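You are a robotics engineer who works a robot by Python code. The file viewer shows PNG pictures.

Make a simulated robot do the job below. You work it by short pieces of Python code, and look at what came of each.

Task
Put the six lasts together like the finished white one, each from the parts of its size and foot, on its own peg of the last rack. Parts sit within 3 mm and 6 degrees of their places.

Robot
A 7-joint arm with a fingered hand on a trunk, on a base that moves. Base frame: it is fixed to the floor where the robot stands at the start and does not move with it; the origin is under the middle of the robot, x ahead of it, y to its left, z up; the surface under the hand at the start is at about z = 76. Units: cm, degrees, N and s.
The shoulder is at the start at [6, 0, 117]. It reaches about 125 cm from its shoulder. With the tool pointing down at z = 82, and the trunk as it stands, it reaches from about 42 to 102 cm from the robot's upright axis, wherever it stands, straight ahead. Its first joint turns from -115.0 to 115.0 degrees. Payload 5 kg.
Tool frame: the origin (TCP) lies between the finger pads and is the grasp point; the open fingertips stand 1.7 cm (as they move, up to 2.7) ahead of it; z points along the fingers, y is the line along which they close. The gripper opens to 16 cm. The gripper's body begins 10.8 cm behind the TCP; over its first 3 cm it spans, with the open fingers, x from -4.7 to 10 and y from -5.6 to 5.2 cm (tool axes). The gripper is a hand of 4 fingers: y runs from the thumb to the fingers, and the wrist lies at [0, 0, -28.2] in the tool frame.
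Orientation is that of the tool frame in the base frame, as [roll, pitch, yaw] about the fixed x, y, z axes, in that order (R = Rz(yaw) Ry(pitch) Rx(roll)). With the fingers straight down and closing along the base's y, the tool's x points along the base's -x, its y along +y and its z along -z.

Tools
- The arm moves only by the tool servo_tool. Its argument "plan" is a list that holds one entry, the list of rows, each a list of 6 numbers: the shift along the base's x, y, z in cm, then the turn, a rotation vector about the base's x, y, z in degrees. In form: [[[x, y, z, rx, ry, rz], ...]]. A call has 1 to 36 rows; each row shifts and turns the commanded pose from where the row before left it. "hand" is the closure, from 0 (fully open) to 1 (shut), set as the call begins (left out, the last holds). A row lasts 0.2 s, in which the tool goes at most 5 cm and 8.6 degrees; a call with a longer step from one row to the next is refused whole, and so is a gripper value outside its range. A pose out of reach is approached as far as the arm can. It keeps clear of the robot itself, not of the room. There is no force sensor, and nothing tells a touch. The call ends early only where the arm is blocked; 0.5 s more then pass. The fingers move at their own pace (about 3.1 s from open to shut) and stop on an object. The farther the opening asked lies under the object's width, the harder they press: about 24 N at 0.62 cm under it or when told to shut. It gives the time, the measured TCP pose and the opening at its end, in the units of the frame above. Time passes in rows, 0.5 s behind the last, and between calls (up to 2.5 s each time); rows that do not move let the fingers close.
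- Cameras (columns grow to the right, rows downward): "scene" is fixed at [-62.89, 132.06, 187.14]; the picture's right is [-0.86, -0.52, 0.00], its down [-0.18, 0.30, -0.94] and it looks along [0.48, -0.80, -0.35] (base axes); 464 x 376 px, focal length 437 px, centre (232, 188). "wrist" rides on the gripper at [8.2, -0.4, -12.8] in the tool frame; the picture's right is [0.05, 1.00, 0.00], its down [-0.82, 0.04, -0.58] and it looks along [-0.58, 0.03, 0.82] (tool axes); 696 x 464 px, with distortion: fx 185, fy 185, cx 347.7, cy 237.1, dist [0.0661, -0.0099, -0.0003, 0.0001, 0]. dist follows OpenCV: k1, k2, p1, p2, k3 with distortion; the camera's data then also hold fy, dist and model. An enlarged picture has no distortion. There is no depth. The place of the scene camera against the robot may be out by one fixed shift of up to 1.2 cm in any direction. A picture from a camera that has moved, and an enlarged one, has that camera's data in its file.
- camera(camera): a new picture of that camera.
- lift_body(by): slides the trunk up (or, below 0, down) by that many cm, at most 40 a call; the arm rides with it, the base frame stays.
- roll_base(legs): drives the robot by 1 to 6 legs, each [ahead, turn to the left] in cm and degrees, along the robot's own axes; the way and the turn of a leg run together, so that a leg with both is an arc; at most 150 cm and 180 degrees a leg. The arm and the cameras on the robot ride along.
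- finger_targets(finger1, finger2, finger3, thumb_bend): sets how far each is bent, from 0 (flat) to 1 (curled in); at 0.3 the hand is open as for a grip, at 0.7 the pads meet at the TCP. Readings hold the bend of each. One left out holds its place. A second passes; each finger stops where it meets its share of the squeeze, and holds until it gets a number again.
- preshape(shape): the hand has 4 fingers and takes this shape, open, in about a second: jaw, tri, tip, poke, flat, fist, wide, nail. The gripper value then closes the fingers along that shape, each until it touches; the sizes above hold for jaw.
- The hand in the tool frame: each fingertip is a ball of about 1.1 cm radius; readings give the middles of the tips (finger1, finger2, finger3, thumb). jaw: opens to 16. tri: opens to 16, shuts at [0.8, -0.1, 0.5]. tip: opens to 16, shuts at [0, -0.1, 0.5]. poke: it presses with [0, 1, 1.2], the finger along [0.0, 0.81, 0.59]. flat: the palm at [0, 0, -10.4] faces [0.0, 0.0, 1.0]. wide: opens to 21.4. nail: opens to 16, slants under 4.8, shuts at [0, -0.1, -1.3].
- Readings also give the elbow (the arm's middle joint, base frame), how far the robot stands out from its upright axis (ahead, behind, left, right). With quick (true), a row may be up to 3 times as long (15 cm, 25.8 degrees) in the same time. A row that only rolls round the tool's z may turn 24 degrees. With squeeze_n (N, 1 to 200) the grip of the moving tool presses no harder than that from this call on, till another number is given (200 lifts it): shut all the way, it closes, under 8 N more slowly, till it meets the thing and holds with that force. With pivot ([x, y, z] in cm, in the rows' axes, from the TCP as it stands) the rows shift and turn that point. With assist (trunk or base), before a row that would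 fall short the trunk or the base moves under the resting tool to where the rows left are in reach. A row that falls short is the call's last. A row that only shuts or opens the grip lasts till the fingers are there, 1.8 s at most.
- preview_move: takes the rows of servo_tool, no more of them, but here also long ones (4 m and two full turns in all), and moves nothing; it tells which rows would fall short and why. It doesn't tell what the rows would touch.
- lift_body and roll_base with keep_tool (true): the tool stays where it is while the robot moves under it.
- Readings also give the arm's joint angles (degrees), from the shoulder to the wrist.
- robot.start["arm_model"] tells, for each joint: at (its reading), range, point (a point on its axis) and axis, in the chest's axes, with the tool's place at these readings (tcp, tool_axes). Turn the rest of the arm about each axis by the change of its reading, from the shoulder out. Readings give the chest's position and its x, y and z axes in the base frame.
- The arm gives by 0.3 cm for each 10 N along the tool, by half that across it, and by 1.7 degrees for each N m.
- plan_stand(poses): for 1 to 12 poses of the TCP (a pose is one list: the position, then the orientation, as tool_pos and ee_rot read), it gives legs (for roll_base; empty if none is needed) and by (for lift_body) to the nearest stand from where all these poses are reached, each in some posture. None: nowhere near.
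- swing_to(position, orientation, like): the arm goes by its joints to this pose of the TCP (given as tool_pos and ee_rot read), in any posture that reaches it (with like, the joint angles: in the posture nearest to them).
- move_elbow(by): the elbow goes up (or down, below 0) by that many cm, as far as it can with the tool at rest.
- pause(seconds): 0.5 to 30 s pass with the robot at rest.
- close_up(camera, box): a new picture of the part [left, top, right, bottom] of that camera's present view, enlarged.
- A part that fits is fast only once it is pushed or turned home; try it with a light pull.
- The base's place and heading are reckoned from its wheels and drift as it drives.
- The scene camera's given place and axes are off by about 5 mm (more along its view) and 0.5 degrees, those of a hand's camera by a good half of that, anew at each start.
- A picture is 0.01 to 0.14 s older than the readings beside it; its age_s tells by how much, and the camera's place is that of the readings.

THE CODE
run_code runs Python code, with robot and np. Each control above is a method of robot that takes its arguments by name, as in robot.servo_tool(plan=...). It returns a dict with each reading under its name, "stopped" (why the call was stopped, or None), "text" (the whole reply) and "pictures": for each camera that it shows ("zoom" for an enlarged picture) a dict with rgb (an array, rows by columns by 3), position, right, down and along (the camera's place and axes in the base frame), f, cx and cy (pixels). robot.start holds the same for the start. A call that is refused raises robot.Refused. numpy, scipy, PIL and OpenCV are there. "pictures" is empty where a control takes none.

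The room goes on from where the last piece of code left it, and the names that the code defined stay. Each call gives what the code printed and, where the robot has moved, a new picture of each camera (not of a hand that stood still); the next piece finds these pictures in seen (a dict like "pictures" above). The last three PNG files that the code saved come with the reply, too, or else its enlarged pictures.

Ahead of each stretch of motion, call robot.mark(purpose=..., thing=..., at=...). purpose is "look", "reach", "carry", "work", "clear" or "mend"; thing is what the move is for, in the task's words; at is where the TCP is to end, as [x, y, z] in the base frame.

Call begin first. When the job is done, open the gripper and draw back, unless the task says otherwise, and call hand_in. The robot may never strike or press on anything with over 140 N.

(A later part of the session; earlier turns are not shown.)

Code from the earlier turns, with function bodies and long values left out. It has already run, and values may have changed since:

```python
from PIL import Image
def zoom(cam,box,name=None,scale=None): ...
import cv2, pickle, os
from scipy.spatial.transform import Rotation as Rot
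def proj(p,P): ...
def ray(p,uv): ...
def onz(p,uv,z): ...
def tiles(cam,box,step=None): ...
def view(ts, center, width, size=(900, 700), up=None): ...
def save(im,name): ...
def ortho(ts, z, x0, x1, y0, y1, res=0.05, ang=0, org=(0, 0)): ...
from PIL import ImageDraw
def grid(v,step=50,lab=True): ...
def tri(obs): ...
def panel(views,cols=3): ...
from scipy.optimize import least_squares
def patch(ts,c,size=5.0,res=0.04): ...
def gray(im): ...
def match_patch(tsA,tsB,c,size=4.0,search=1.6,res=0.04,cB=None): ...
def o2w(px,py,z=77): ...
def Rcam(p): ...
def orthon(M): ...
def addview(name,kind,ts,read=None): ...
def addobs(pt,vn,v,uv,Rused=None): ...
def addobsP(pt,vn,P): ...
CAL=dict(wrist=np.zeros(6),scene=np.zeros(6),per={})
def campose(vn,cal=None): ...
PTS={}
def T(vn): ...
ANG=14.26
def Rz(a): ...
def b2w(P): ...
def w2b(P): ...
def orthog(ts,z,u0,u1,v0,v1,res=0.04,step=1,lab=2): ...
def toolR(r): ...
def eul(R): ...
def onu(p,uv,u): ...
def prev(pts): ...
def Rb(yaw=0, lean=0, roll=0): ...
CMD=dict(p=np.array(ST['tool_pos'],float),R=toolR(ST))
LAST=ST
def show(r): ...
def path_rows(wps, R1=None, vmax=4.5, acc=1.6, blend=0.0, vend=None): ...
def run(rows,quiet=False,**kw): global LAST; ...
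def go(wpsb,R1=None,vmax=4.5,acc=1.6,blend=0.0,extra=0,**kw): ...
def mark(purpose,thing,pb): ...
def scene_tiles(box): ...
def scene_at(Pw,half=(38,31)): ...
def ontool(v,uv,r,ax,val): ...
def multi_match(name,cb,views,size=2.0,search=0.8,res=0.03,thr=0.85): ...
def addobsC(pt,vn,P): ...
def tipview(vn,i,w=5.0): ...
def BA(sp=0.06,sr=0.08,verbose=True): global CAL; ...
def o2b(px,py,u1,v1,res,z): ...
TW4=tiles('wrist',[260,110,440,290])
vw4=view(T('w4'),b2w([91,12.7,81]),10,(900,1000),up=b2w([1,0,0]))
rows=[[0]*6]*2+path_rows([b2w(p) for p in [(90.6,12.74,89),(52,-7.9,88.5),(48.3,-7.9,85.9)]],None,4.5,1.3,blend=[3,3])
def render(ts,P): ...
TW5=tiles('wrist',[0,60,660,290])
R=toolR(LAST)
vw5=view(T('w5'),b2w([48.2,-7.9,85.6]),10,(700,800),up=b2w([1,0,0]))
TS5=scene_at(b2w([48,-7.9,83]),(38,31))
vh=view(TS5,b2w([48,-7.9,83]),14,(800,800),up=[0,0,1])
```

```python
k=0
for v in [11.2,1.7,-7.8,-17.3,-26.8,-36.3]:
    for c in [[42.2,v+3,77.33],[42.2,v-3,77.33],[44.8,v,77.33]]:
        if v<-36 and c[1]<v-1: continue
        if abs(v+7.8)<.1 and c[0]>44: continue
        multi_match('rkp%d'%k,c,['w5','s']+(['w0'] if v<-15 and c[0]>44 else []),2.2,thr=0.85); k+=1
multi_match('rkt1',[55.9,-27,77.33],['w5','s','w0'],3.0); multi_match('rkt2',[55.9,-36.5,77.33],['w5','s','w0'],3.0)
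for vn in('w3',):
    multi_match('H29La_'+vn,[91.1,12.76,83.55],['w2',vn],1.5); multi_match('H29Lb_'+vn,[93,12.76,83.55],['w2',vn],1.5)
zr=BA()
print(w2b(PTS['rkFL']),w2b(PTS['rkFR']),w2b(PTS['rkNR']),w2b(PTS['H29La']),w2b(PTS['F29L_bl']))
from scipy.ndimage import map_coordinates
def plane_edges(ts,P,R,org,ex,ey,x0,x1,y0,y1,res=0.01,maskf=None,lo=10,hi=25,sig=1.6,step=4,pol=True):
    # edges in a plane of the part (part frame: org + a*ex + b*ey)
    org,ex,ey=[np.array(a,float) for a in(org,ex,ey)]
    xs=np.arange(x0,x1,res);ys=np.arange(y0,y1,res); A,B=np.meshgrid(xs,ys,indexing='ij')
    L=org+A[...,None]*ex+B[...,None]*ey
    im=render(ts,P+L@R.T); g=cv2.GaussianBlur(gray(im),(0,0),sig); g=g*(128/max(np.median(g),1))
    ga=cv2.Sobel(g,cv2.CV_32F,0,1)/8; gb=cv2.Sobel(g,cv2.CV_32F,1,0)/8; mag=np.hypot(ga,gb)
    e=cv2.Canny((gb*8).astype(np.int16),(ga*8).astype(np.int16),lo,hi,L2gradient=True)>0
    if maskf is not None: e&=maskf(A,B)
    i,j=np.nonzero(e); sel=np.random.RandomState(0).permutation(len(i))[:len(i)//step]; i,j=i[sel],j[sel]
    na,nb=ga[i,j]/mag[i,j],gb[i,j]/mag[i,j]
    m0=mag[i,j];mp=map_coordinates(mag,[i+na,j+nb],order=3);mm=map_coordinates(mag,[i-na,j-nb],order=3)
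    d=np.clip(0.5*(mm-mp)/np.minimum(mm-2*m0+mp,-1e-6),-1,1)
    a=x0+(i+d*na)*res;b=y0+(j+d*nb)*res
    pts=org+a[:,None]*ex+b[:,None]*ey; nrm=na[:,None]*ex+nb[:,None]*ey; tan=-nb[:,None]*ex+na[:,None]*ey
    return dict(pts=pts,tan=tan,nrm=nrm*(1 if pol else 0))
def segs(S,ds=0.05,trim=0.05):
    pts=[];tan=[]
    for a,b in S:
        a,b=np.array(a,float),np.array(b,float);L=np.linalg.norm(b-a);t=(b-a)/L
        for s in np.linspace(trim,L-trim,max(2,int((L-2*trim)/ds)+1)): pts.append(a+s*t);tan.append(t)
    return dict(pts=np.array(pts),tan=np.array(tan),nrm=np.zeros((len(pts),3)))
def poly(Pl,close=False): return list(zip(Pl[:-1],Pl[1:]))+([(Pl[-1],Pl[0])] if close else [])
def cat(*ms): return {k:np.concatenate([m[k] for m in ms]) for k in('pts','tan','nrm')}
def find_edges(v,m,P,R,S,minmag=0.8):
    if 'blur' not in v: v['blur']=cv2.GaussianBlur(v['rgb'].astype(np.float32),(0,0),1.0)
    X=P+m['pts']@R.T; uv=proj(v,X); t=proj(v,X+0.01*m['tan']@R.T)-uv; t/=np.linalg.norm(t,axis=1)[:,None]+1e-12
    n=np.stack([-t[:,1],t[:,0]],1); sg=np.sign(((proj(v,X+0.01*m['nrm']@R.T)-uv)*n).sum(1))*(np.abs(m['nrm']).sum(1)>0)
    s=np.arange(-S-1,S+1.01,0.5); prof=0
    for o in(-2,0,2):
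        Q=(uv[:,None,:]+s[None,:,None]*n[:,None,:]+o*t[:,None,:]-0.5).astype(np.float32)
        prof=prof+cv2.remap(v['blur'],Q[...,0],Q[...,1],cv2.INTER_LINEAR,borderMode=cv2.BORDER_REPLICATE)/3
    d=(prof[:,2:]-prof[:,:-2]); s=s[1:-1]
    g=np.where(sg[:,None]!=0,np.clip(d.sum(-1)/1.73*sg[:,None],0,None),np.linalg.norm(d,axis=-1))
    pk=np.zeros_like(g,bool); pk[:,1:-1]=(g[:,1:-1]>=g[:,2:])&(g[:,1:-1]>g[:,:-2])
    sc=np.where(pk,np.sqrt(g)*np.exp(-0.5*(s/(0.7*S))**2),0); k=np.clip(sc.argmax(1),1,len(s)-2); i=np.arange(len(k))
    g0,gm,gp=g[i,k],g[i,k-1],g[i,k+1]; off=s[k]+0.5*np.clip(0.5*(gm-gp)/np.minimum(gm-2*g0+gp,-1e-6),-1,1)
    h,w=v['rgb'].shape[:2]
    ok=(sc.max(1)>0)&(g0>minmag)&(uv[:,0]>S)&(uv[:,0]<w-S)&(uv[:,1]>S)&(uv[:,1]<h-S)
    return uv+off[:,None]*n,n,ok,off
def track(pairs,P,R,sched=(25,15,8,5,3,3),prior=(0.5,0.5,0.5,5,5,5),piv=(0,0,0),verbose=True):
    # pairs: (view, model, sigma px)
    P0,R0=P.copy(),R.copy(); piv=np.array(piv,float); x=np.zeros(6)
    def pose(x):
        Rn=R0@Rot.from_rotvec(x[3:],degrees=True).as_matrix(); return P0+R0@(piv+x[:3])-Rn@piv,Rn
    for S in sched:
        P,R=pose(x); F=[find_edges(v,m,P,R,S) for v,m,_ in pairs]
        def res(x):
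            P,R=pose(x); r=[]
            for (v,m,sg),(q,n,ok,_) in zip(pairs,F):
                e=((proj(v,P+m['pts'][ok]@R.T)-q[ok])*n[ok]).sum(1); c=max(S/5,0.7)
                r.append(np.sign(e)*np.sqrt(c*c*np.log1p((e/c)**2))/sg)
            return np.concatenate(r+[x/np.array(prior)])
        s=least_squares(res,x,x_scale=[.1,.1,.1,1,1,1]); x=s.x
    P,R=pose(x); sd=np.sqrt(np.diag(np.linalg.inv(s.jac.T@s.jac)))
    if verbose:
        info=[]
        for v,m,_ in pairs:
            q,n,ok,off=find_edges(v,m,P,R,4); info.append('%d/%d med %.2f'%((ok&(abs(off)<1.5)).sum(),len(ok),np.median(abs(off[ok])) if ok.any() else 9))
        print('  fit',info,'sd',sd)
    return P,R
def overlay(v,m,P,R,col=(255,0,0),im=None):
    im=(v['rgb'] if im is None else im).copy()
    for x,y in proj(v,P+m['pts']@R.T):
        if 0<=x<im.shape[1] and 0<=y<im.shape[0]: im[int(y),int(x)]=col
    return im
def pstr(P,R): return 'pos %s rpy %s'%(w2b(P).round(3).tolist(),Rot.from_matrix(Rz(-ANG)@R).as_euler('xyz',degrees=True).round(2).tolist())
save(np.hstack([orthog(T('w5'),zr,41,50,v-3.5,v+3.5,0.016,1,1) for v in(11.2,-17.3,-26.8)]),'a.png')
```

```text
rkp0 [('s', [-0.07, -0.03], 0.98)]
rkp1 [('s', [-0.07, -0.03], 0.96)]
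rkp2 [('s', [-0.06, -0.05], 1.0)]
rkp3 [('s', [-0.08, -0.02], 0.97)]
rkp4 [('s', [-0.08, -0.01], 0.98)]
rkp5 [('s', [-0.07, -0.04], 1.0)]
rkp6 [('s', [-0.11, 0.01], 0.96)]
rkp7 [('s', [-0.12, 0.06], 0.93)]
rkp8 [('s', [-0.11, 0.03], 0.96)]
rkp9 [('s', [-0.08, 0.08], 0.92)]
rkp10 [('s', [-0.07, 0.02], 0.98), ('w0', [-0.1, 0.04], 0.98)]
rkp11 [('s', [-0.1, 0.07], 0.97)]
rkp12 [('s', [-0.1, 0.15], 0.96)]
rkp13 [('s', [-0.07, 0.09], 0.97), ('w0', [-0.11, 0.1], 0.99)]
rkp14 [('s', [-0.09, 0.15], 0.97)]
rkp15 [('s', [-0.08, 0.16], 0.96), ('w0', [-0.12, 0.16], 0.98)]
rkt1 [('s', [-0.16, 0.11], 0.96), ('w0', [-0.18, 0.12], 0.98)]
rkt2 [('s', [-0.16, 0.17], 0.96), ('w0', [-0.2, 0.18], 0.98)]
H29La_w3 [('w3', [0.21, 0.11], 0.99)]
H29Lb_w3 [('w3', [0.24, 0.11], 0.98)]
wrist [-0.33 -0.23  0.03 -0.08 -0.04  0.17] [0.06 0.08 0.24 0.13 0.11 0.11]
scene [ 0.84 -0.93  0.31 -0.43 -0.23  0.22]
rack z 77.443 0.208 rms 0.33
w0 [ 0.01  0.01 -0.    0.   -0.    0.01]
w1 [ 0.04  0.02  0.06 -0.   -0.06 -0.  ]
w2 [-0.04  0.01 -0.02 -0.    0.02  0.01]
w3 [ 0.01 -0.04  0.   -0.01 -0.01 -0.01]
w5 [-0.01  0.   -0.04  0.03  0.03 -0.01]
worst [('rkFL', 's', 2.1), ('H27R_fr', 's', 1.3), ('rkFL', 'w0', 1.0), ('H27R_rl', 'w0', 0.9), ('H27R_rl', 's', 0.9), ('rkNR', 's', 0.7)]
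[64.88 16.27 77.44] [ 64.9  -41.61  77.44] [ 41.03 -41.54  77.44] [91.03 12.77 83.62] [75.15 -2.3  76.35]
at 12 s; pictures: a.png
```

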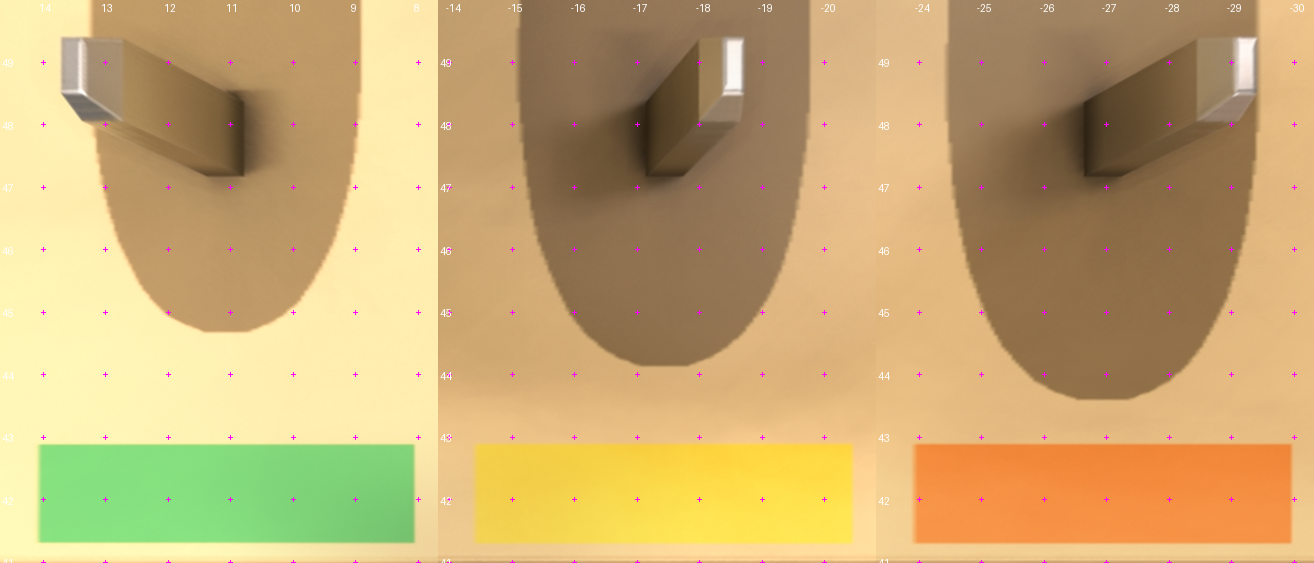

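```python
ZR=77.44; ZT=ZR-1.2+0.05
NAMES=['27L','27R','29L','29R','31L','31R']
PEG={n:np.array([47.78,11.075-9.503*i,ZR]) for i,n in enumerate(NAMES)}
HH=7.33
RB=Rz(ANG)
slotS=poly([(0,1.05,HH),(0,.45,HH),(-.47,.45,HH),(-.47,.85,HH),(-1.1,.85,HH),(-1.1,-.85,HH),(-.47,-.85,HH),(-.47,-.45,HH),(0,-.45,HH),(0,-1.05,HH)])
SLOT=segs(slotS,0.03,0.07)
def pview(ts,P,R,c,w,size=(1000,1000)): return view(ts,P+R@np.array(c,float),w,size,up=R[:,0] if ts[0]['f']<2000 else [0,0,1])
P=b2w([95.0,12.79,83.62-HH]); R=RB.copy()
v2_=pview(T('w2'),P,R,(-3,0,HH),8)
P,R=track([(v2_,SLOT,3)],P,R,prior=(.3,.3,.001,.001,.001,.001)); print('on table',pstr(P,R))
H29L0=(P,R)
def heel_model(ts,P,R):
    txt=plane_edges(ts,P,R,(0,0,HH),(1,0,0),(0,1,0),-5.2,-1.3,-0.8,0.8,0.01,lo=15,hi=30)
    return cat(SLOT,txt)
M29L=heel_model(T('w2'),P,R); print(len(M29L['pts']))
for vn in('w3','w4'):
    v=pview(T(vn),P,R,(-3,0,HH),8); Pq,Rq=track([(v,M29L,3)],P,R,piv=(-3,0,HH)); print(vn,pstr(Pq,Rq))
def carry(P,R,vnA,vnB):
    pa,Ra=campose(vnA);pb,Rb_=campose(vnB); D=Rb_@Ra.T; return pb+D@(P-pa),D@R
P5,R5=carry(Pq,Rq,'w4','w5'); print('pred',pstr(P5,R5))
v=pview(T('w5'),P5,R5,(-3,0,HH),8); P5,R5=track([(v,M29L,3)],P5,R5,piv=(-3,0,HH)); print('w5',pstr(P5,R5))
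# side profile views, drawn in the part's mid plane
def side(ts,P,R,x0,x1,z0,z1,y=0,res=0.02):
    xs=np.arange(x1,x0,-res)-res/2; zs=np.arange(z1,z0,-res)-res/2; X,Z=np.meshgrid(xs,zs)
    im=Image.fromarray(render(ts,P+np.stack([X,np.full_like(X,y),Z],-1)@R.T)); d=ImageDraw.Draw(im)
    for x in np.arange(np.ceil(x0),x1):
        d.text(((x1-x)/res-3,2),'%d'%x,fill=(255,0,255))
        for z in np.arange(np.ceil(z0),z1):
            a,b=(x1-x)/res-.5,(z1-z)/res-.5; d.line([a-2,b,a+2,b],fill=(255,0,255)); d.line([a,b-2,a,b+2],fill=(255,0,255))
    for z in np.arange(np.ceil(z0),z1): d.text((2,(z1-z)/res-5),'%d'%z,fill=(255,0,255))
    return np.array(im)
ts=T('s')
save(np.hstack([side(ts,b2w([u,vv,ZT]),RB,-9.5,1.5,-2,8.5,res=0.022) for u,vv in[(95.0,12.79),(94.9,3.98),(95.07,-4.6)]]),'a.png')
save(np.hstack([orthog(T('w2'),ZT+0.8,83.5,90,vv-3,vv+3,0.015,1,1) for vv in(12.8,4,-4.6)]),'b.png')
```

```text
fit ['152/159 med 0.39'] sd [0. 0. 0. 0. 0. 0.]
on table pos [94.996, 12.818, 76.29] rpy [0.0, -0.0, -0.0]
541
  fit ['536/541 med 0.21'] sd [0.04 0.   0.03 0.27 0.17 0.08]
w3 pos [95.077, 12.824, 76.38] rpy [-0.1, 0.16, 0.01]
  fit ['538/541 med 0.25'] sd [0.04 0.   0.03 0.27 0.18 0.08]
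w4 pos [95.042, 12.746, 76.407] rpy [-0.1, 0.21, -2.32]
pred pos [52.022, -8.077, 80.928] rpy [-0.26, 0.31, -2.23]
  fit ['522/541 med 0.25'] sd [0.04 0.   0.03 0.27 0.18 0.09]
w5 pos [52.056, -8.115, 80.909] rpy [-0.73, 0.16, -2.46]
at 12 s; pictures: a.png, b.png
```

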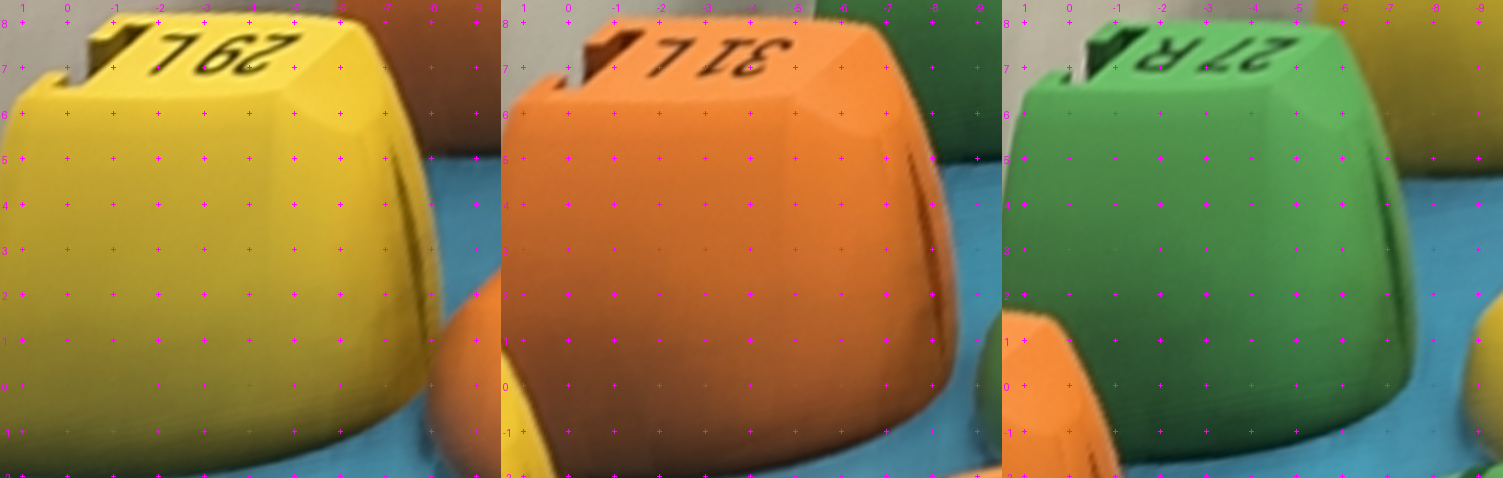

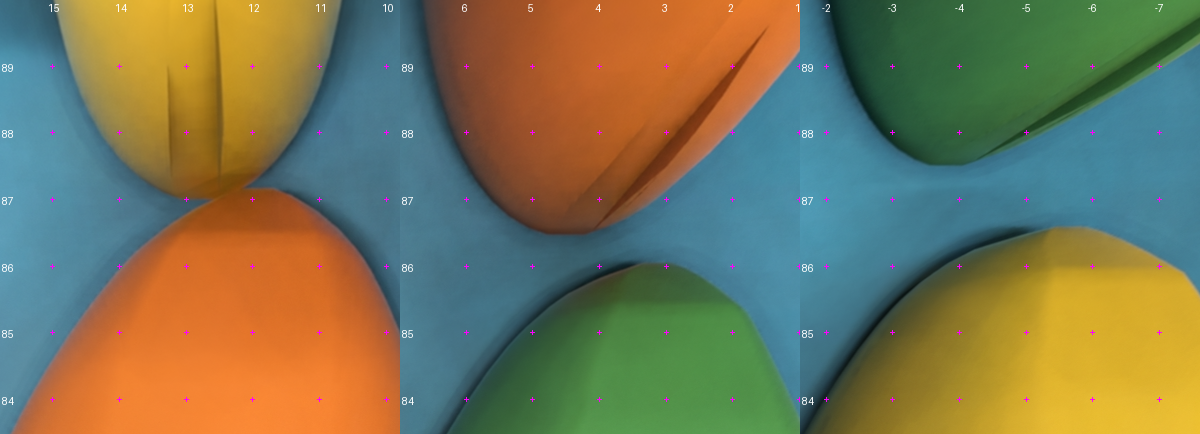

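```python
HOLE={'27':4.4,'29':4.3,'31':4.2}
def tool_for(P,R,Pt,Rt):
    D=Rt@R.T; return Pt+D@(CMD['p']-P), D@CMD['R']
def place_rows(P,R,Pt,Rt,n=3):
    p1,R1=tool_for(P,R,Pt,Rt); rv=Rot.from_matrix(R1@CMD['R'].T).as_rotvec(degrees=True)
    print('  shift',w2b(p1-CMD['p']),'turn',w2b(rv))
    return [list((p1-CMD['p'])/n)+list(rv/n)]*n
def down(d,step=0.6):
    n=max(1,int(np.ceil(abs(d)/step))); return [[0,0,-d/n,0,0,0]]*n
def heel_target(n,dz): return b2w(PEG[n]+[HOLE[n[:2]],0,dz])
NV=[5]
def shot(box=(240,100,460,290)):
    NV[0]+=1; vn='w%d'%NV[0]; addview(vn,'wrist',tiles('wrist',list(box)),LAST); return vn
rows=place_rows(P5,R5,heel_target('29L',2.6),RB)+[[0]*6]+down(1.2,0.4)
r=run(rows)
vn=shot((180,60,520,290))
P6,R6=heel_target('29L',1.4),RB
v=pview(T(vn),P6,R6,(-3,0,HH),8); P6,R6=track([(v,M29L,3)],P6,R6,piv=(-3,0,HH)); print(vn,pstr(P6,R6))
print('in hand pred',pstr(*carry(P5,R5,'w5',vn)))
ts=scene_at(b2w([48,-7.9,80]),(38,31))
vh=view(ts,b2w([48,-7.9,80]),12,(700,600),up=[0,0,1]); save(vh,'c.png')
```

```text
shift [ 0.   -0.04 -0.88] turn [ 0.72 -0.18  2.45]
t 13.6 stop None bench [48.53 -7.9  84.75] err [0.23 0.04 0.93] [-0.02 -0.11  0.08] w 3.37
  bend [0.65, 0.61, 0.62, 0.62] tips [[2.92, 2.23, 0.38], [-0.02, 2.82, 0.57], [-3.01, 2.72, 0.6], [0.07, -2.73, 0.31]] chest z 117.04
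  fit ['86/541 med 0.56'] sd [0.16 0.02 0.15 0.76 0.63 0.29]
w6 pos [51.51, -8.513, 78.517] rpy [-4.59, 4.74, -1.49]
in hand pred pos [52.385, -7.989, 79.772] rpy [-0.25, -0.18, 0.08]
at 14 s; pictures: scene, wrist, c.png
```

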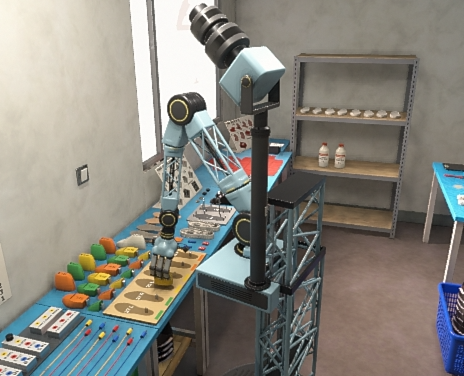

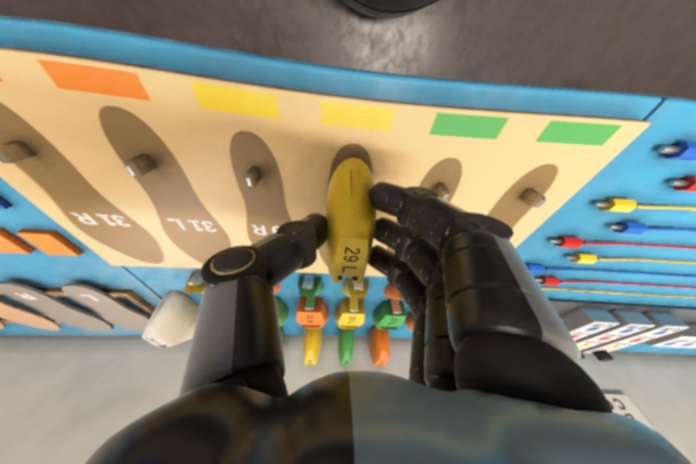

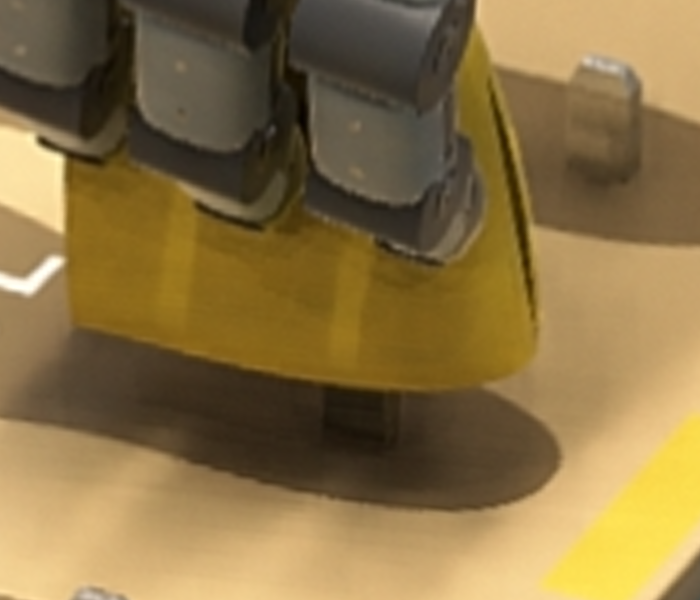

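```python
print(LAST['text'])
P6,R6=carry(P5,R5,'w5','w6')
v=pview(T('w6'),P6,R6,(-3,0,HH),8); P6,R6=track([(v,M29L,3)],P6,R6,piv=(-3,0,HH),sched=(40,25,15,8,5,3,3)); print(pstr(P6,R6))
S_=[]
for n in NAMES:
    c=PEG[n]; S_+=poly([(41.30,c[1]+3,ZR),(42.895,c[1]+3,ZR),(42.895,c[1]-3,ZR),(41.30,c[1]-3,ZR)],True)
RACK=segs(S_,0.15,0.15)
def rackfit(vn,c,w=30,model=None,verbose=True):
    v=view(T(vn),b2w(c),w,(1400,700),up=RB[:,0])
    P,R=track([(v,model or RACK,2)],np.zeros(3),RB,sched=(15,8,5,3,3),prior=(.1,.1,.1,.1,.1,.1),piv=c,verbose=verbose)
    if verbose: print('  rack seen shifted by',w2b(P+R@np.array(c))-c,Rot.from_matrix(RB.T@R).as_rotvec(degrees=True))
    return P,R
rackfit('w6',[44,-7.9,ZR]); rackfit('w5',[44,-7.9,ZR])
print('hole pred',w2b(P6+R6@[-4.3,0,0]))
outl=segs(poly([(0,2.2,3),(0,2.2,0),(-4.3,2.2,0)])+poly([(-4.9,.35,0),(-3.7,.35,0),(-3.7,-.35,0),(-4.9,-.35,0)],True),0.03,0)
pg=segs(poly([(-.6,.3,0),(.6,.3,0),(.6,.3,1.8),(.42,.12,2.18),(-.42,.12,2.18),(-.6,.3,1.8)],True),0.03,0)
im=overlay(vh,outl,P6,R6); im=overlay(vh,pg,b2w(PEG['29L']),RB,(0,255,0),im); im=overlay(vh,pg,b2w(PEG['29R']),RB,(0,255,0),im)
save(np.hstack([im,cv2.resize(overlay(v,M29L,P6,R6),(600,600),interpolation=cv2.INTER_AREA)]),'a.png')
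```

```text
t: 13.6
tool_pos: [48.98, 4.3, 84.75]
ee_rot: [179.3, 8.3, -163.3]
grip_width: 3.37
shape: jaw
bend: [0.65, 0.61, 0.62, 0.62]
fingertips: [[2.92, 2.23, 0.38], [-0.02, 2.82, 0.57], [-3.01, 2.72, 0.6], [0.07, -2.73, 0.31]]
joint angles: [-0.5, 30.9, 3.9, 142.1, -30.6, -1.0, -72.4]
elbow: [35.46, 0.57, 157.82]
joints allow a turn about the tool's z of: [360.0, -150.0]
trunk travel left (down, up): [-52.5, 46.5]
robot x, y, heading: [0.24, -0.27, -0.1]
stands out: [52.6, 31.0, 35.0, 35.0]
chest position: [-0.22, 0.06, 117.04]
chest axes: [[1.0, 0.0, 0.0006], [0.0, 1.0, 0.0], [-0.0006, 0.0, 1.0]]
  fit ['533/541 med 0.21'] sd [0.04 0.   0.03 0.26 0.16 0.08]
pos [52.211, -7.965, 79.743] rpy [-0.04, 2.2, 0.23]
  fit ['273/576 med 0.27'] sd [0.   0.01 0.02 0.08 0.1  0.03]
  rack seen shifted by [ 0.07 -0.05  0.06] [-0.    0.02 -0.05]
  fit ['279/576 med 0.26'] sd [0.   0.01 0.02 0.08 0.1  0.03]
  rack seen shifted by [0.   0.01 0.01] [ 0.    0.02 -0.  ]
hole pred [47.91 -7.98 79.91]
at 14 s; pictures: a.png
```

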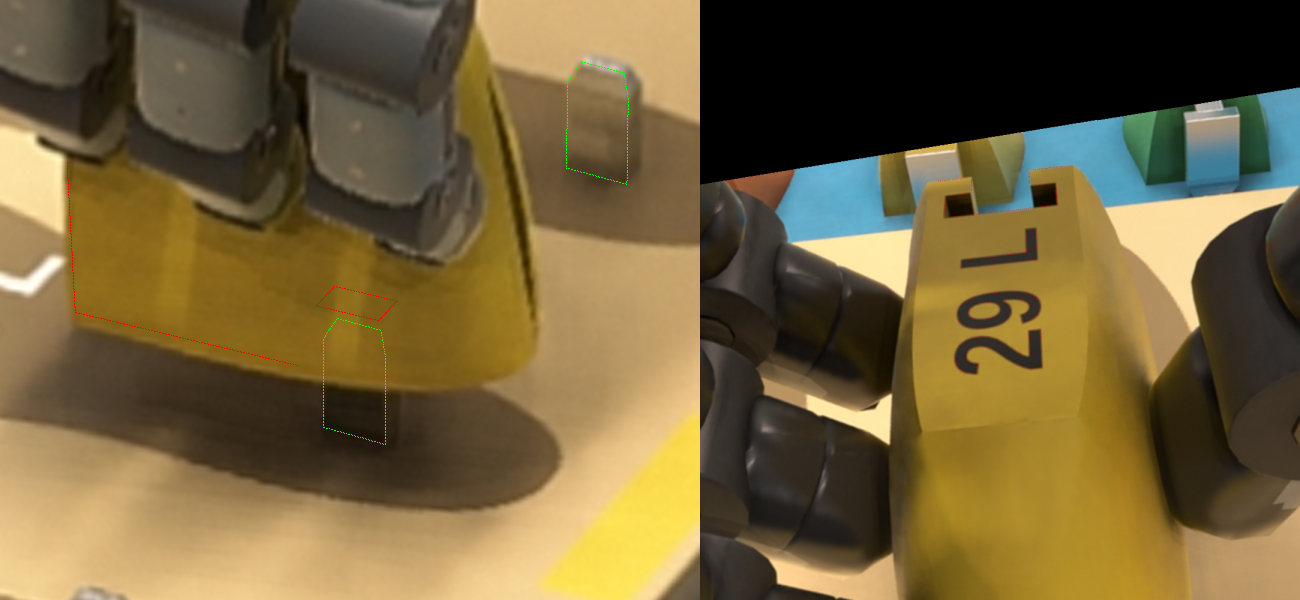

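```python
mark('mend','heel part 29 L on its peg',(48.3,-7.9,85.0))
r=run(down(-1.2,0.6))
ZT=76.24
rowsI=[]
for vn in('w0','w1','w2'):
    rowsI.append(np.hstack([orthog(T(vn),ZT,84.5,89.5,vv-2,vv+2,0.0135,1,1) for vv in(4,-4.6,-13.25,-23.5)]))
save(np.vstack(rowsI),'a.png')
for vn in('w0','w1','w2','w3'): print(vn,w2b(campose(vn)[0]))
```

```text
t 14.5 stop None bench [48.38 -7.85 85.02] err [ 0.07  0.09 -0.  ] [ 0.07 -0.01 -0.  ] w 3.44
  bend [0.64, 0.61, 0.62, 0.62] tips [[2.96, 2.29, 0.51], [-0.02, 2.82, 0.57], [-3.01, 2.72, 0.6], [0.07, -2.73, 0.31]] chest z 116.91
w0 [ 55.56  -2.78 112.89]
w1 [ 68.17   4.44 105.92]
w2 [80.3  12.49 98.05]
w3 [81.32 12.21 92.61]
at 14 s; pictures: scene, wrist, a.png
```

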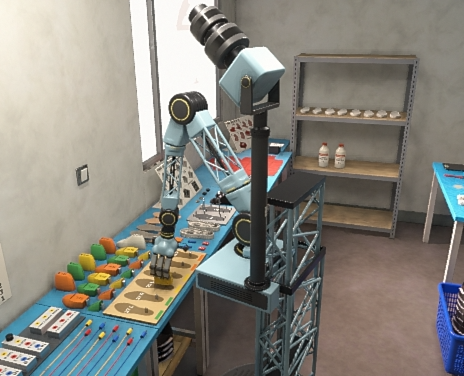

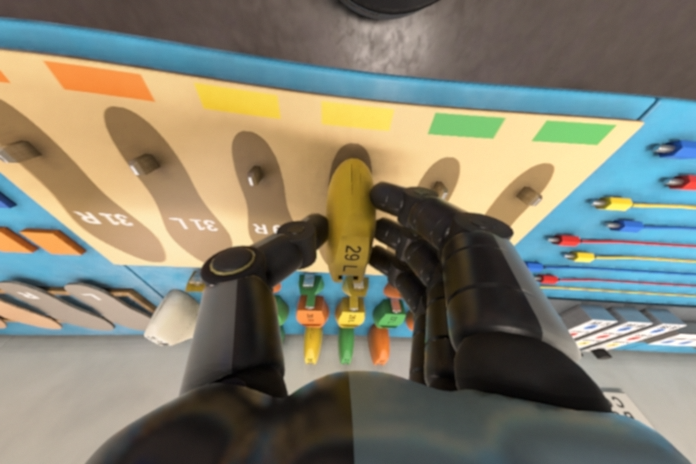

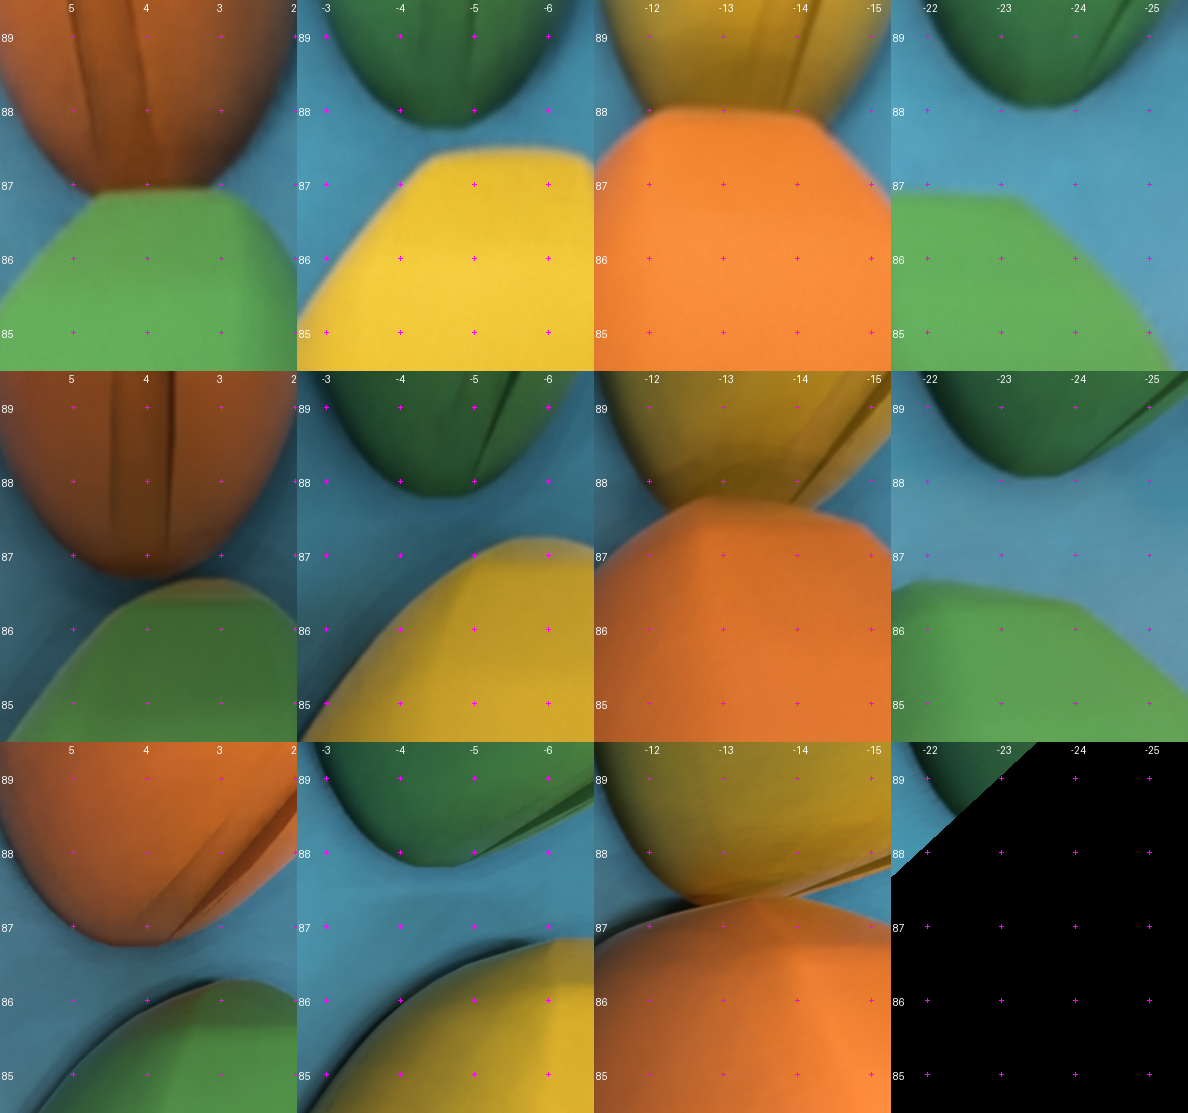

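```python
def pegfree(A,B,du=(46.5,50.2),dv=3.2):
    m=np.ones_like(A,bool)
    for n in NAMES: m&=~((A>du[0])&(A<du[1])&(abs(B-PEG[n][1])<dv+2))
    return m
e0=plane_edges(T('w0'),np.zeros(3),RB,(0,0,ZR),(1,0,0),(0,1,0),50.3,64.5,-41,15.8,0.03,lo=20,hi=40,step=5)
e5=plane_edges(T('w5'),np.zeros(3),RB,(0,0,ZR),(1,0,0),(0,1,0),43.3,46.4,-39,15.8,0.03,maskf=lambda A,B:~((abs(B+7.9)<3)&(A>45.2)),lo=20,hi=40,step=3)
RACK2=cat(RACK,e0,e5); print(len(RACK2['pts']))
def register(vn,c,w=34,model=None,verbose=True,size=(1500,1000)):
    CAL['per'].pop(vn,None)
    v=view(T(vn),b2w(c),w,size,up=RB[:,0]); c=np.array(c,float)
    P,R=track([(v,model or RACK2,3)],np.zeros(3),RB,sched=(12,8,5,3,3),prior=(.1,.1,.1,.12,.12,.12),piv=c,verbose=verbose)
    D=RB@R.T; p,Rc=campose(vn); pn=D@(p-P)
    CAL['per'][vn]=np.concatenate([pn-p,Rot.from_matrix(D).as_rotvec(degrees=True)])
    if verbose: print('  camera corrected by',w2b(pn-p),w2b(CAL['per'][vn][3:]))
    return v,P,R
HH=7.38
def rez(m,z):
    m={k:v.copy() for k,v in m.items()}; m['pts'][:,2]=z; return m
SLOT=rez(SLOT,HH); M29L=rez(M29L,HH)
vn=shot((100,60,600,290)); vr,Pr,Rr=register(vn,[47,-7.9,ZR])
P7,R7=carry(P6,R6,'w6',vn)
v=pview(T(vn),P7,R7,(-3,0,HH),8); P7,R7=track([(v,M29L,3)],P7,R7,piv=(-3,0,HH)); print(pstr(P7,R7),'hole',w2b(P7+R7@[-4.18,0,0]))
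save(overlay(vr,RACK2,Pr,Rr),'a.png')
```

```text
3339
  fit ['1023/3339 med 0.29'] sd [0.   0.01 0.01 0.03 0.05 0.02]
  camera corrected by [-0.    0.02  0.02] [0.07 0.12 0.  ]
  fit ['535/541 med 0.21'] sd [0.04 0.   0.03 0.26 0.17 0.09]
pos [52.167, -7.954, 79.991] rpy [-0.43, 0.79, -0.19] hole [47.99 -7.94 80.05]
at 14 s; pictures: a.png
```

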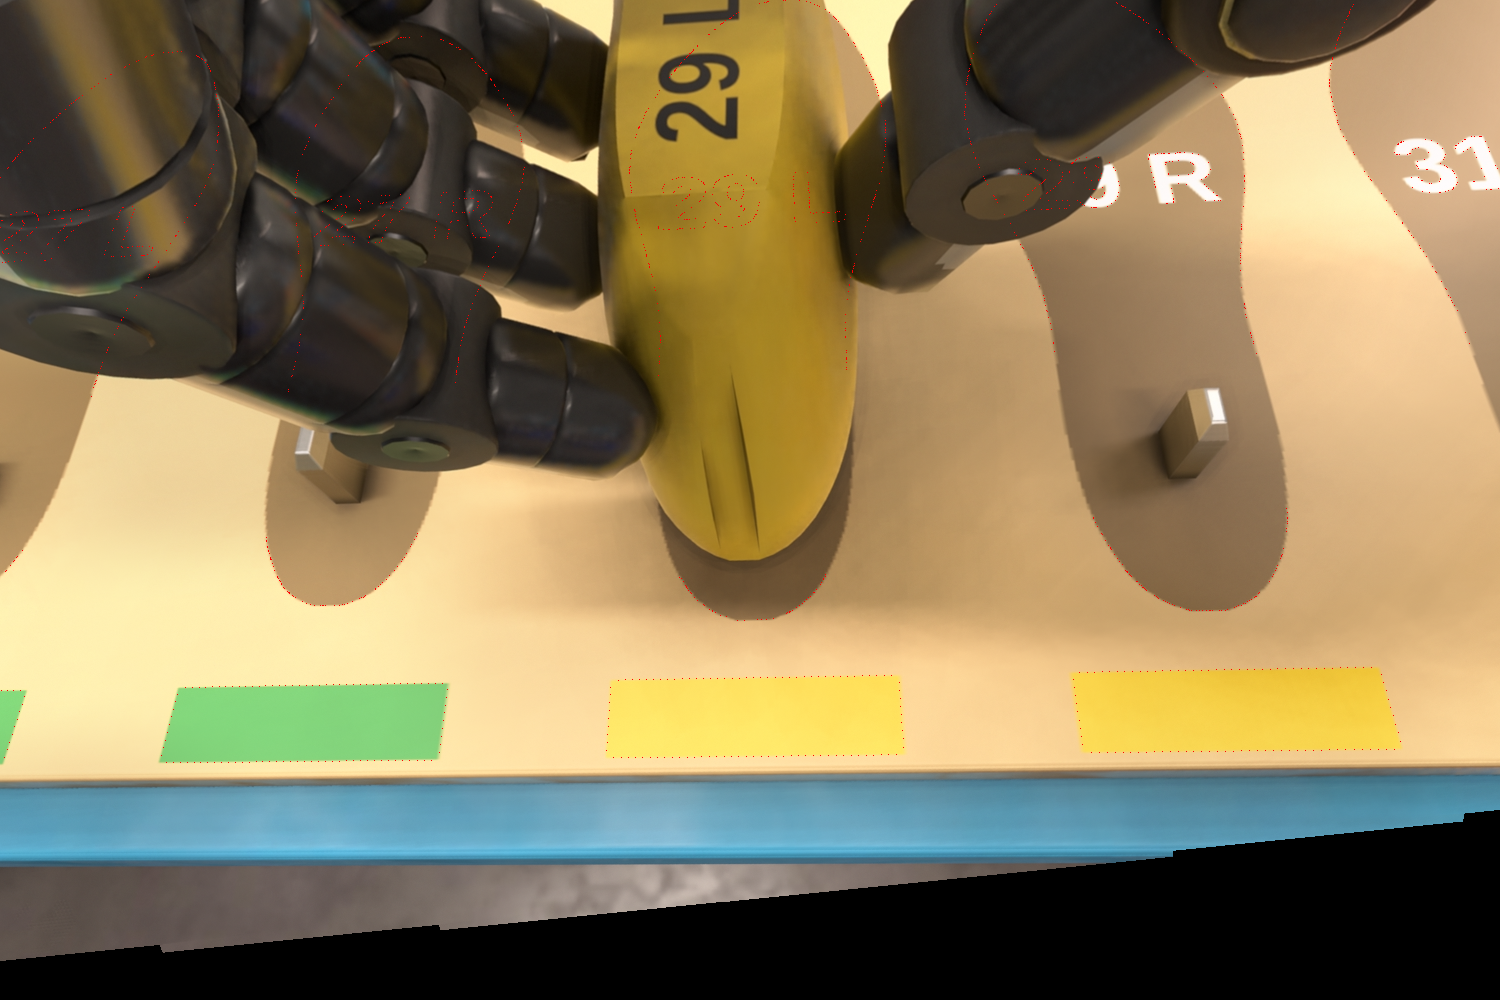

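```python
HOLE={'27':4.2,'29':4.1,'31':4.0}
rows=place_rows(P7,R7,heel_target('29L',2.5),RB,2)+[[0]*6]+down(0.9,0.3)
r=run(rows)
def held(Pp,Rp,vnp,model,c,w=8,reg=None,box=(100,60,600,290),sched=(30,18,8,5,3,3)):
    vn=shot(box)
    if reg is not None: register(vn,reg,verbose=False)
    P,R=carry(Pp,Rp,vnp,vn); v=pview(T(vn),P,R,c,w)
    Pn,Rn=track([(v,model,3)],P,R,piv=c,sched=sched); print(vn,pstr(Pn,Rn),' (if fixed in hand:',pstr(P,R),')')
    return Pn,Rn,vn,v
P8,R8,vn,v=held(P7,R7,'w7',M29L,(-3,0,HH),reg=[47,-7.9,ZR])
```

```text
shift [-0.36 -0.03 -0.1 ] turn [ 0.43 -0.79  0.18]
t 16.0 stop None bench [48.12 -8.05 84.07] err [ 0.17 -0.08  0.05] [-0.12 -0.21 -0.36] w 3.44
  bend [0.65, 0.61, 0.62, 0.62] tips [[2.96, 2.29, 0.51], [-0.02, 2.82, 0.57], [-3.01, 2.72, 0.6], [0.07, -2.73, 0.31]] chest z 116.93
  fit ['530/541 med 0.23'] sd [0.04 0.01 0.03 0.27 0.17 0.08]
w8 pos [51.798, -7.968, 79.007] rpy [-0.11, 0.5, -0.22]  (if fixed in hand: pos [51.835, -7.975, 79.041] rpy [-0.13, 0.02, -0.22] )
at 16 s; pictures: scene, wrist, 271_zoom.png, 272_zoom.png, 273_zoom.png
```

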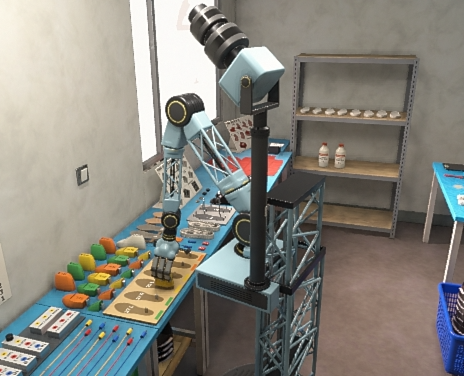

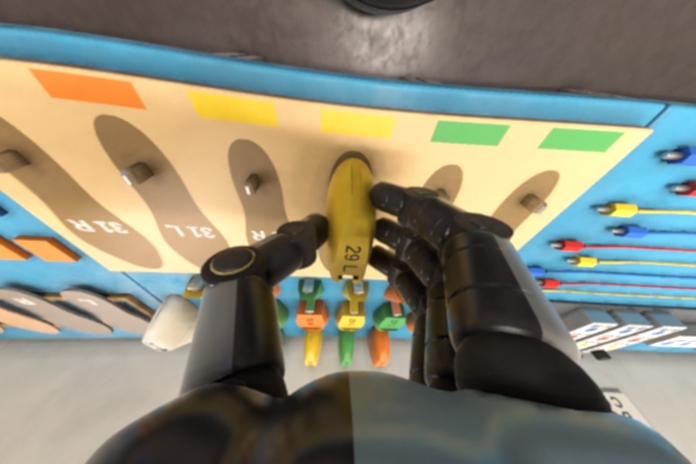

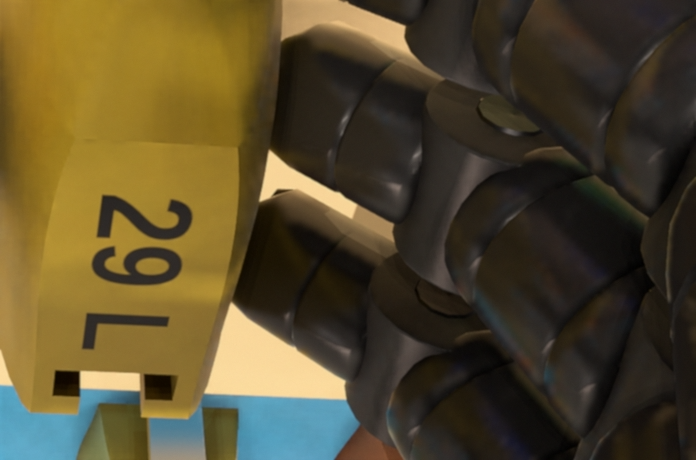

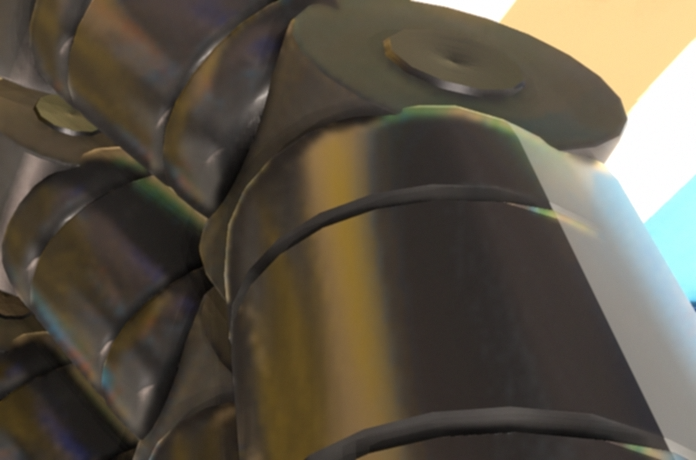

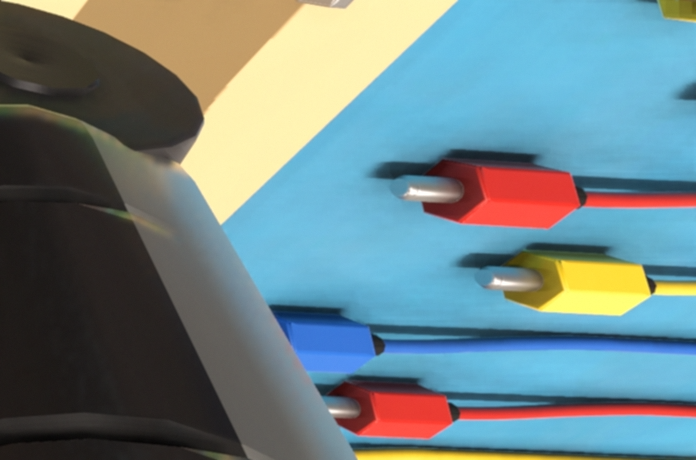

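```python
def tiny(): save(np.zeros((8,8,3),np.uint8),'t.png')
mark('carry','heel part 29 L onto its peg',(48.0,-7.95,82.3))
r=run(down(1.85,0.47))
P9,R9,vn,v=held(P8,R8,'w8',M29L,(-3,0,HH),reg=[47,-7.9,ZR])
ts=scene_at(b2w([48,-7.9,80]),(38,31))
vh=view(ts,b2w([48,-7.9,80]),12,(600,500),up=[0,0,1]); save(vh,'c.png')
```

```text
t 17.0 stop None bench [48.02 -8.09 82.55] err [ 0.07 -0.12  0.38] [-0.11 -0.31 -0.36] w 3.46
  bend [0.65, 0.61, 0.62, 0.62] tips [[2.96, 2.29, 0.51], [-0.02, 2.82, 0.57], [-3.01, 2.72, 0.6], [0.07, -2.73, 0.31]] chest z 117.05
  fit ['533/541 med 0.23'] sd [0.04 0.01 0.03 0.25 0.17 0.09]
w9 pos [51.796, -7.999, 77.589] rpy [-0.01, 0.38, -0.27]  (if fixed in hand: pos [51.794, -8.001, 77.54] rpy [-0.12, 0.47, -0.22] )
at 17 s; pictures: scene, wrist, c.png
```

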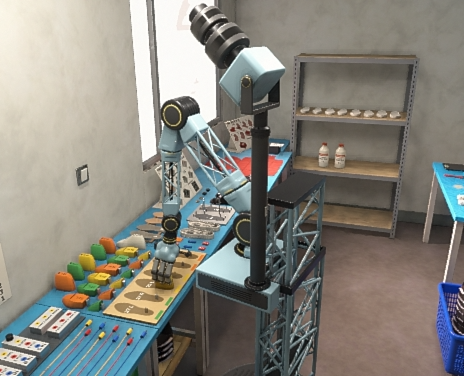

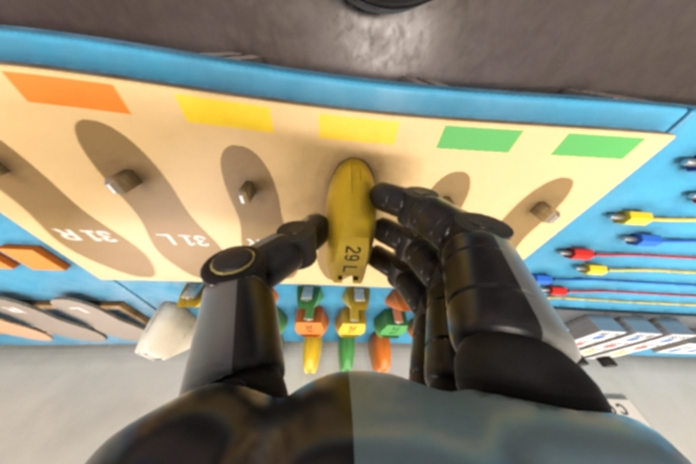

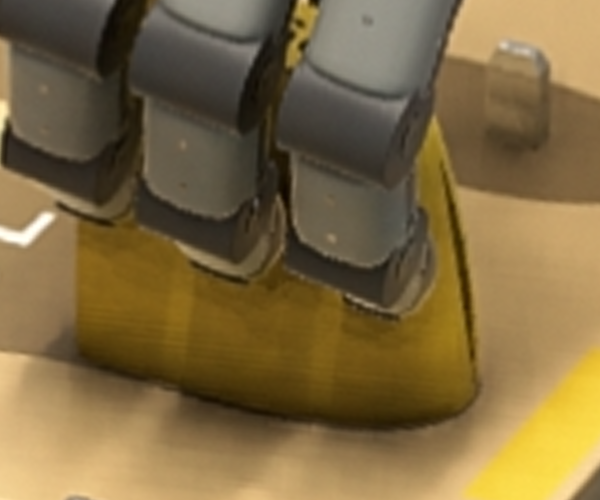

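```python
mark('work','press heel part 29 L home',(48.0,-7.95,82.3))
r=run(down(0.5,0.25))
P10,R10,vn,v=held(P9,R9,'w9',M29L,(-3,0,HH),reg=[47,-7.9,ZR])
ts=scene_at(b2w([48,-7.9,80]),(38,31))
vh2=view(ts,b2w([48,-7.9,80]),12,(600,500),up=[0,0,1]); save(np.hstack([vh['rgb'],vh2['rgb']]),'c.png')
```

```text
t 17.6 stop None bench [47.95 -8.19 82.48] err [ 0.   -0.23  0.81] [-0.01 -0.3  -0.14] w 3.49
  bend [0.65, 0.61, 0.62, 0.62] tips [[2.99, 2.27, 0.35], [-0.02, 2.82, 0.57], [-3.01, 2.72, 0.6], [0.07, -2.73, 0.31]] chest z 117.06
  fit ['536/541 med 0.22'] sd [0.04 0.01 0.03 0.25 0.17 0.09]
w10 pos [51.792, -7.999, 77.592] rpy [0.04, 0.33, -0.26]  (if fixed in hand: pos [51.808, -8.006, 77.539] rpy [-0.01, 0.16, -0.27] )
at 18 s; pictures: scene, wrist, c.png
```

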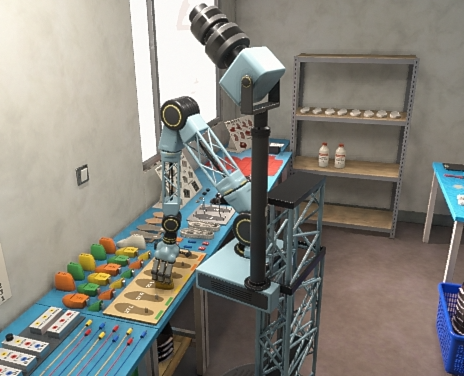

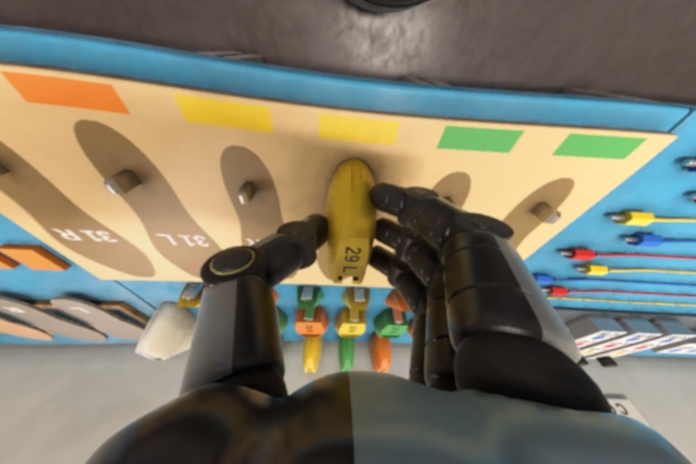

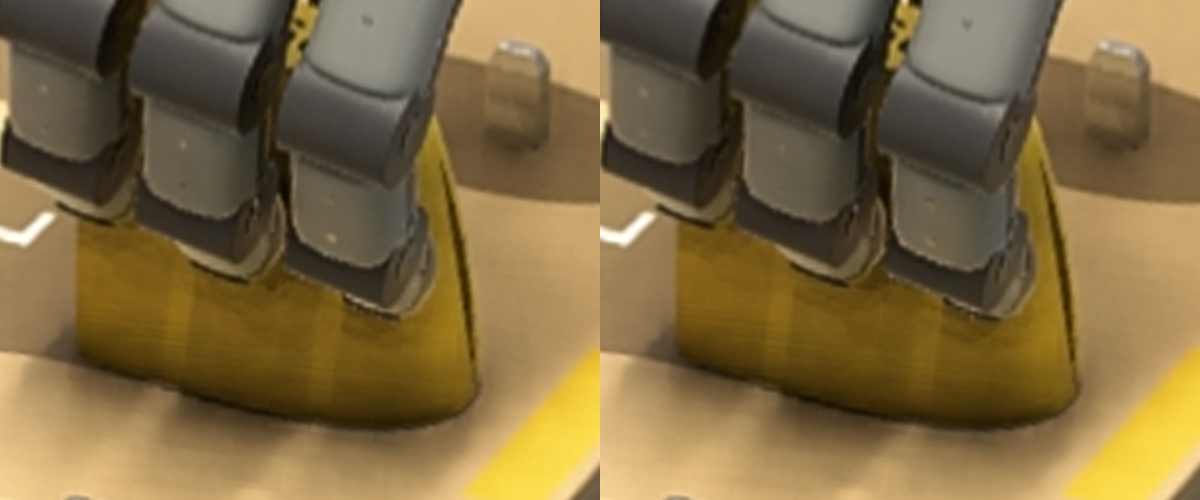

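```python
H0={}
for n,(u,vv),vs in [('31L',(94.9,4.0),['w0','w1']),('27R',(95.07,-4.62),['w0','w2']),('29R',(94.97,-13.25),['w0','w2']),('27L',(95.4,-23.5),['w0','w1']),('31R',(94.9,-30.4),['w0','w1'])]:
    P=b2w([u,vv,83.65-HH]); pr=[(pview(T(vn),P,RB,(-.6,0,HH),8,(600,600)),SLOT,3) for vn in vs]
    P,R=track(pr,P,RB,prior=(.4,.4,.1,.001,.001,1),piv=(-.6,0,HH),sched=(18,12,8,5,3)); H0[n]=(P,R); print(n,pstr(P,R))
mark('clear','heel part 29 L',w2b(CMD['p'])+[0,0,6])
r=run(down(-0.75,0.4)+[[0]*6]*2,hand=0.6)
c=w2b(CMD['p'])
mark('reach','heel part 31 L',(90.95,4.0,81.3))
r=go([(c[0],c[1],89.5),(88.5,4.0,89.5),(90.2,4.0,86.8)],Rb(0,8),blend=[3.5,3])
tiny()
```

```text
fit ['159/159 med 0.35', '159/159 med 0.26'] sd [0.04 0.01 0.03 0.   0.   0.4 ]
31L pos [94.837, 4.099, 76.244] rpy [-0.0, -0.0, 0.04]
  fit ['154/159 med 0.59', '159/159 med 0.22'] sd [0.01 0.01 0.01 0.   0.   0.41]
27R pos [95.103, -4.584, 76.204] rpy [-0.0, 0.0, -0.11]
  fit ['159/159 med 0.51', '159/159 med 0.24'] sd [0.01 0.01 0.01 0.   0.   0.41]
29R pos [94.986, -13.277, 76.202] rpy [-0.0, -0.0, -0.06]
  fit ['149/159 med 0.61', '157/159 med 0.37'] sd [0.03 0.02 0.02 0.   0.   0.46]
27L pos [95.374, -23.419, 76.209] rpy [-0.0, 0.0, 1.22]
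  fit ['151/159 med 0.40', '156/159 med 0.32'] sd [0.03 0.03 0.02 0.   0.   0.46]
31R pos [94.852, -30.635, 76.225] rpy [0.0, 0.0, -0.04]
t 18.9 stop None bench [48.05 -7.97 82.3 ] err [ 0.1  -0.   -0.12] [-0.12 -0.21 -0.26] w 6.23
  bend [0.55, 0.54, 0.55, 0.54] tips [[3.01, 4.07, 0.56], [0.04, 4.21, 0.6], [-3.0, 4.1, 0.6], [0.05, -4.35, 0.38]] chest z 116.94
t 22.2 stop None bench [90.39  3.91 86.84] err [ 0.19 -0.09  0.04] [0.2  0.1  0.07] w 6.38
  bend [0.54, 0.54, 0.54, 0.54] tips [[3.0, 4.21, 0.62], [0.04, 4.21, 0.6], [-2.96, 4.22, 0.58], [0.02, -4.45, 0.46]] chest z 116.93
at 22 s; pictures: scene, wrist, t.png
```

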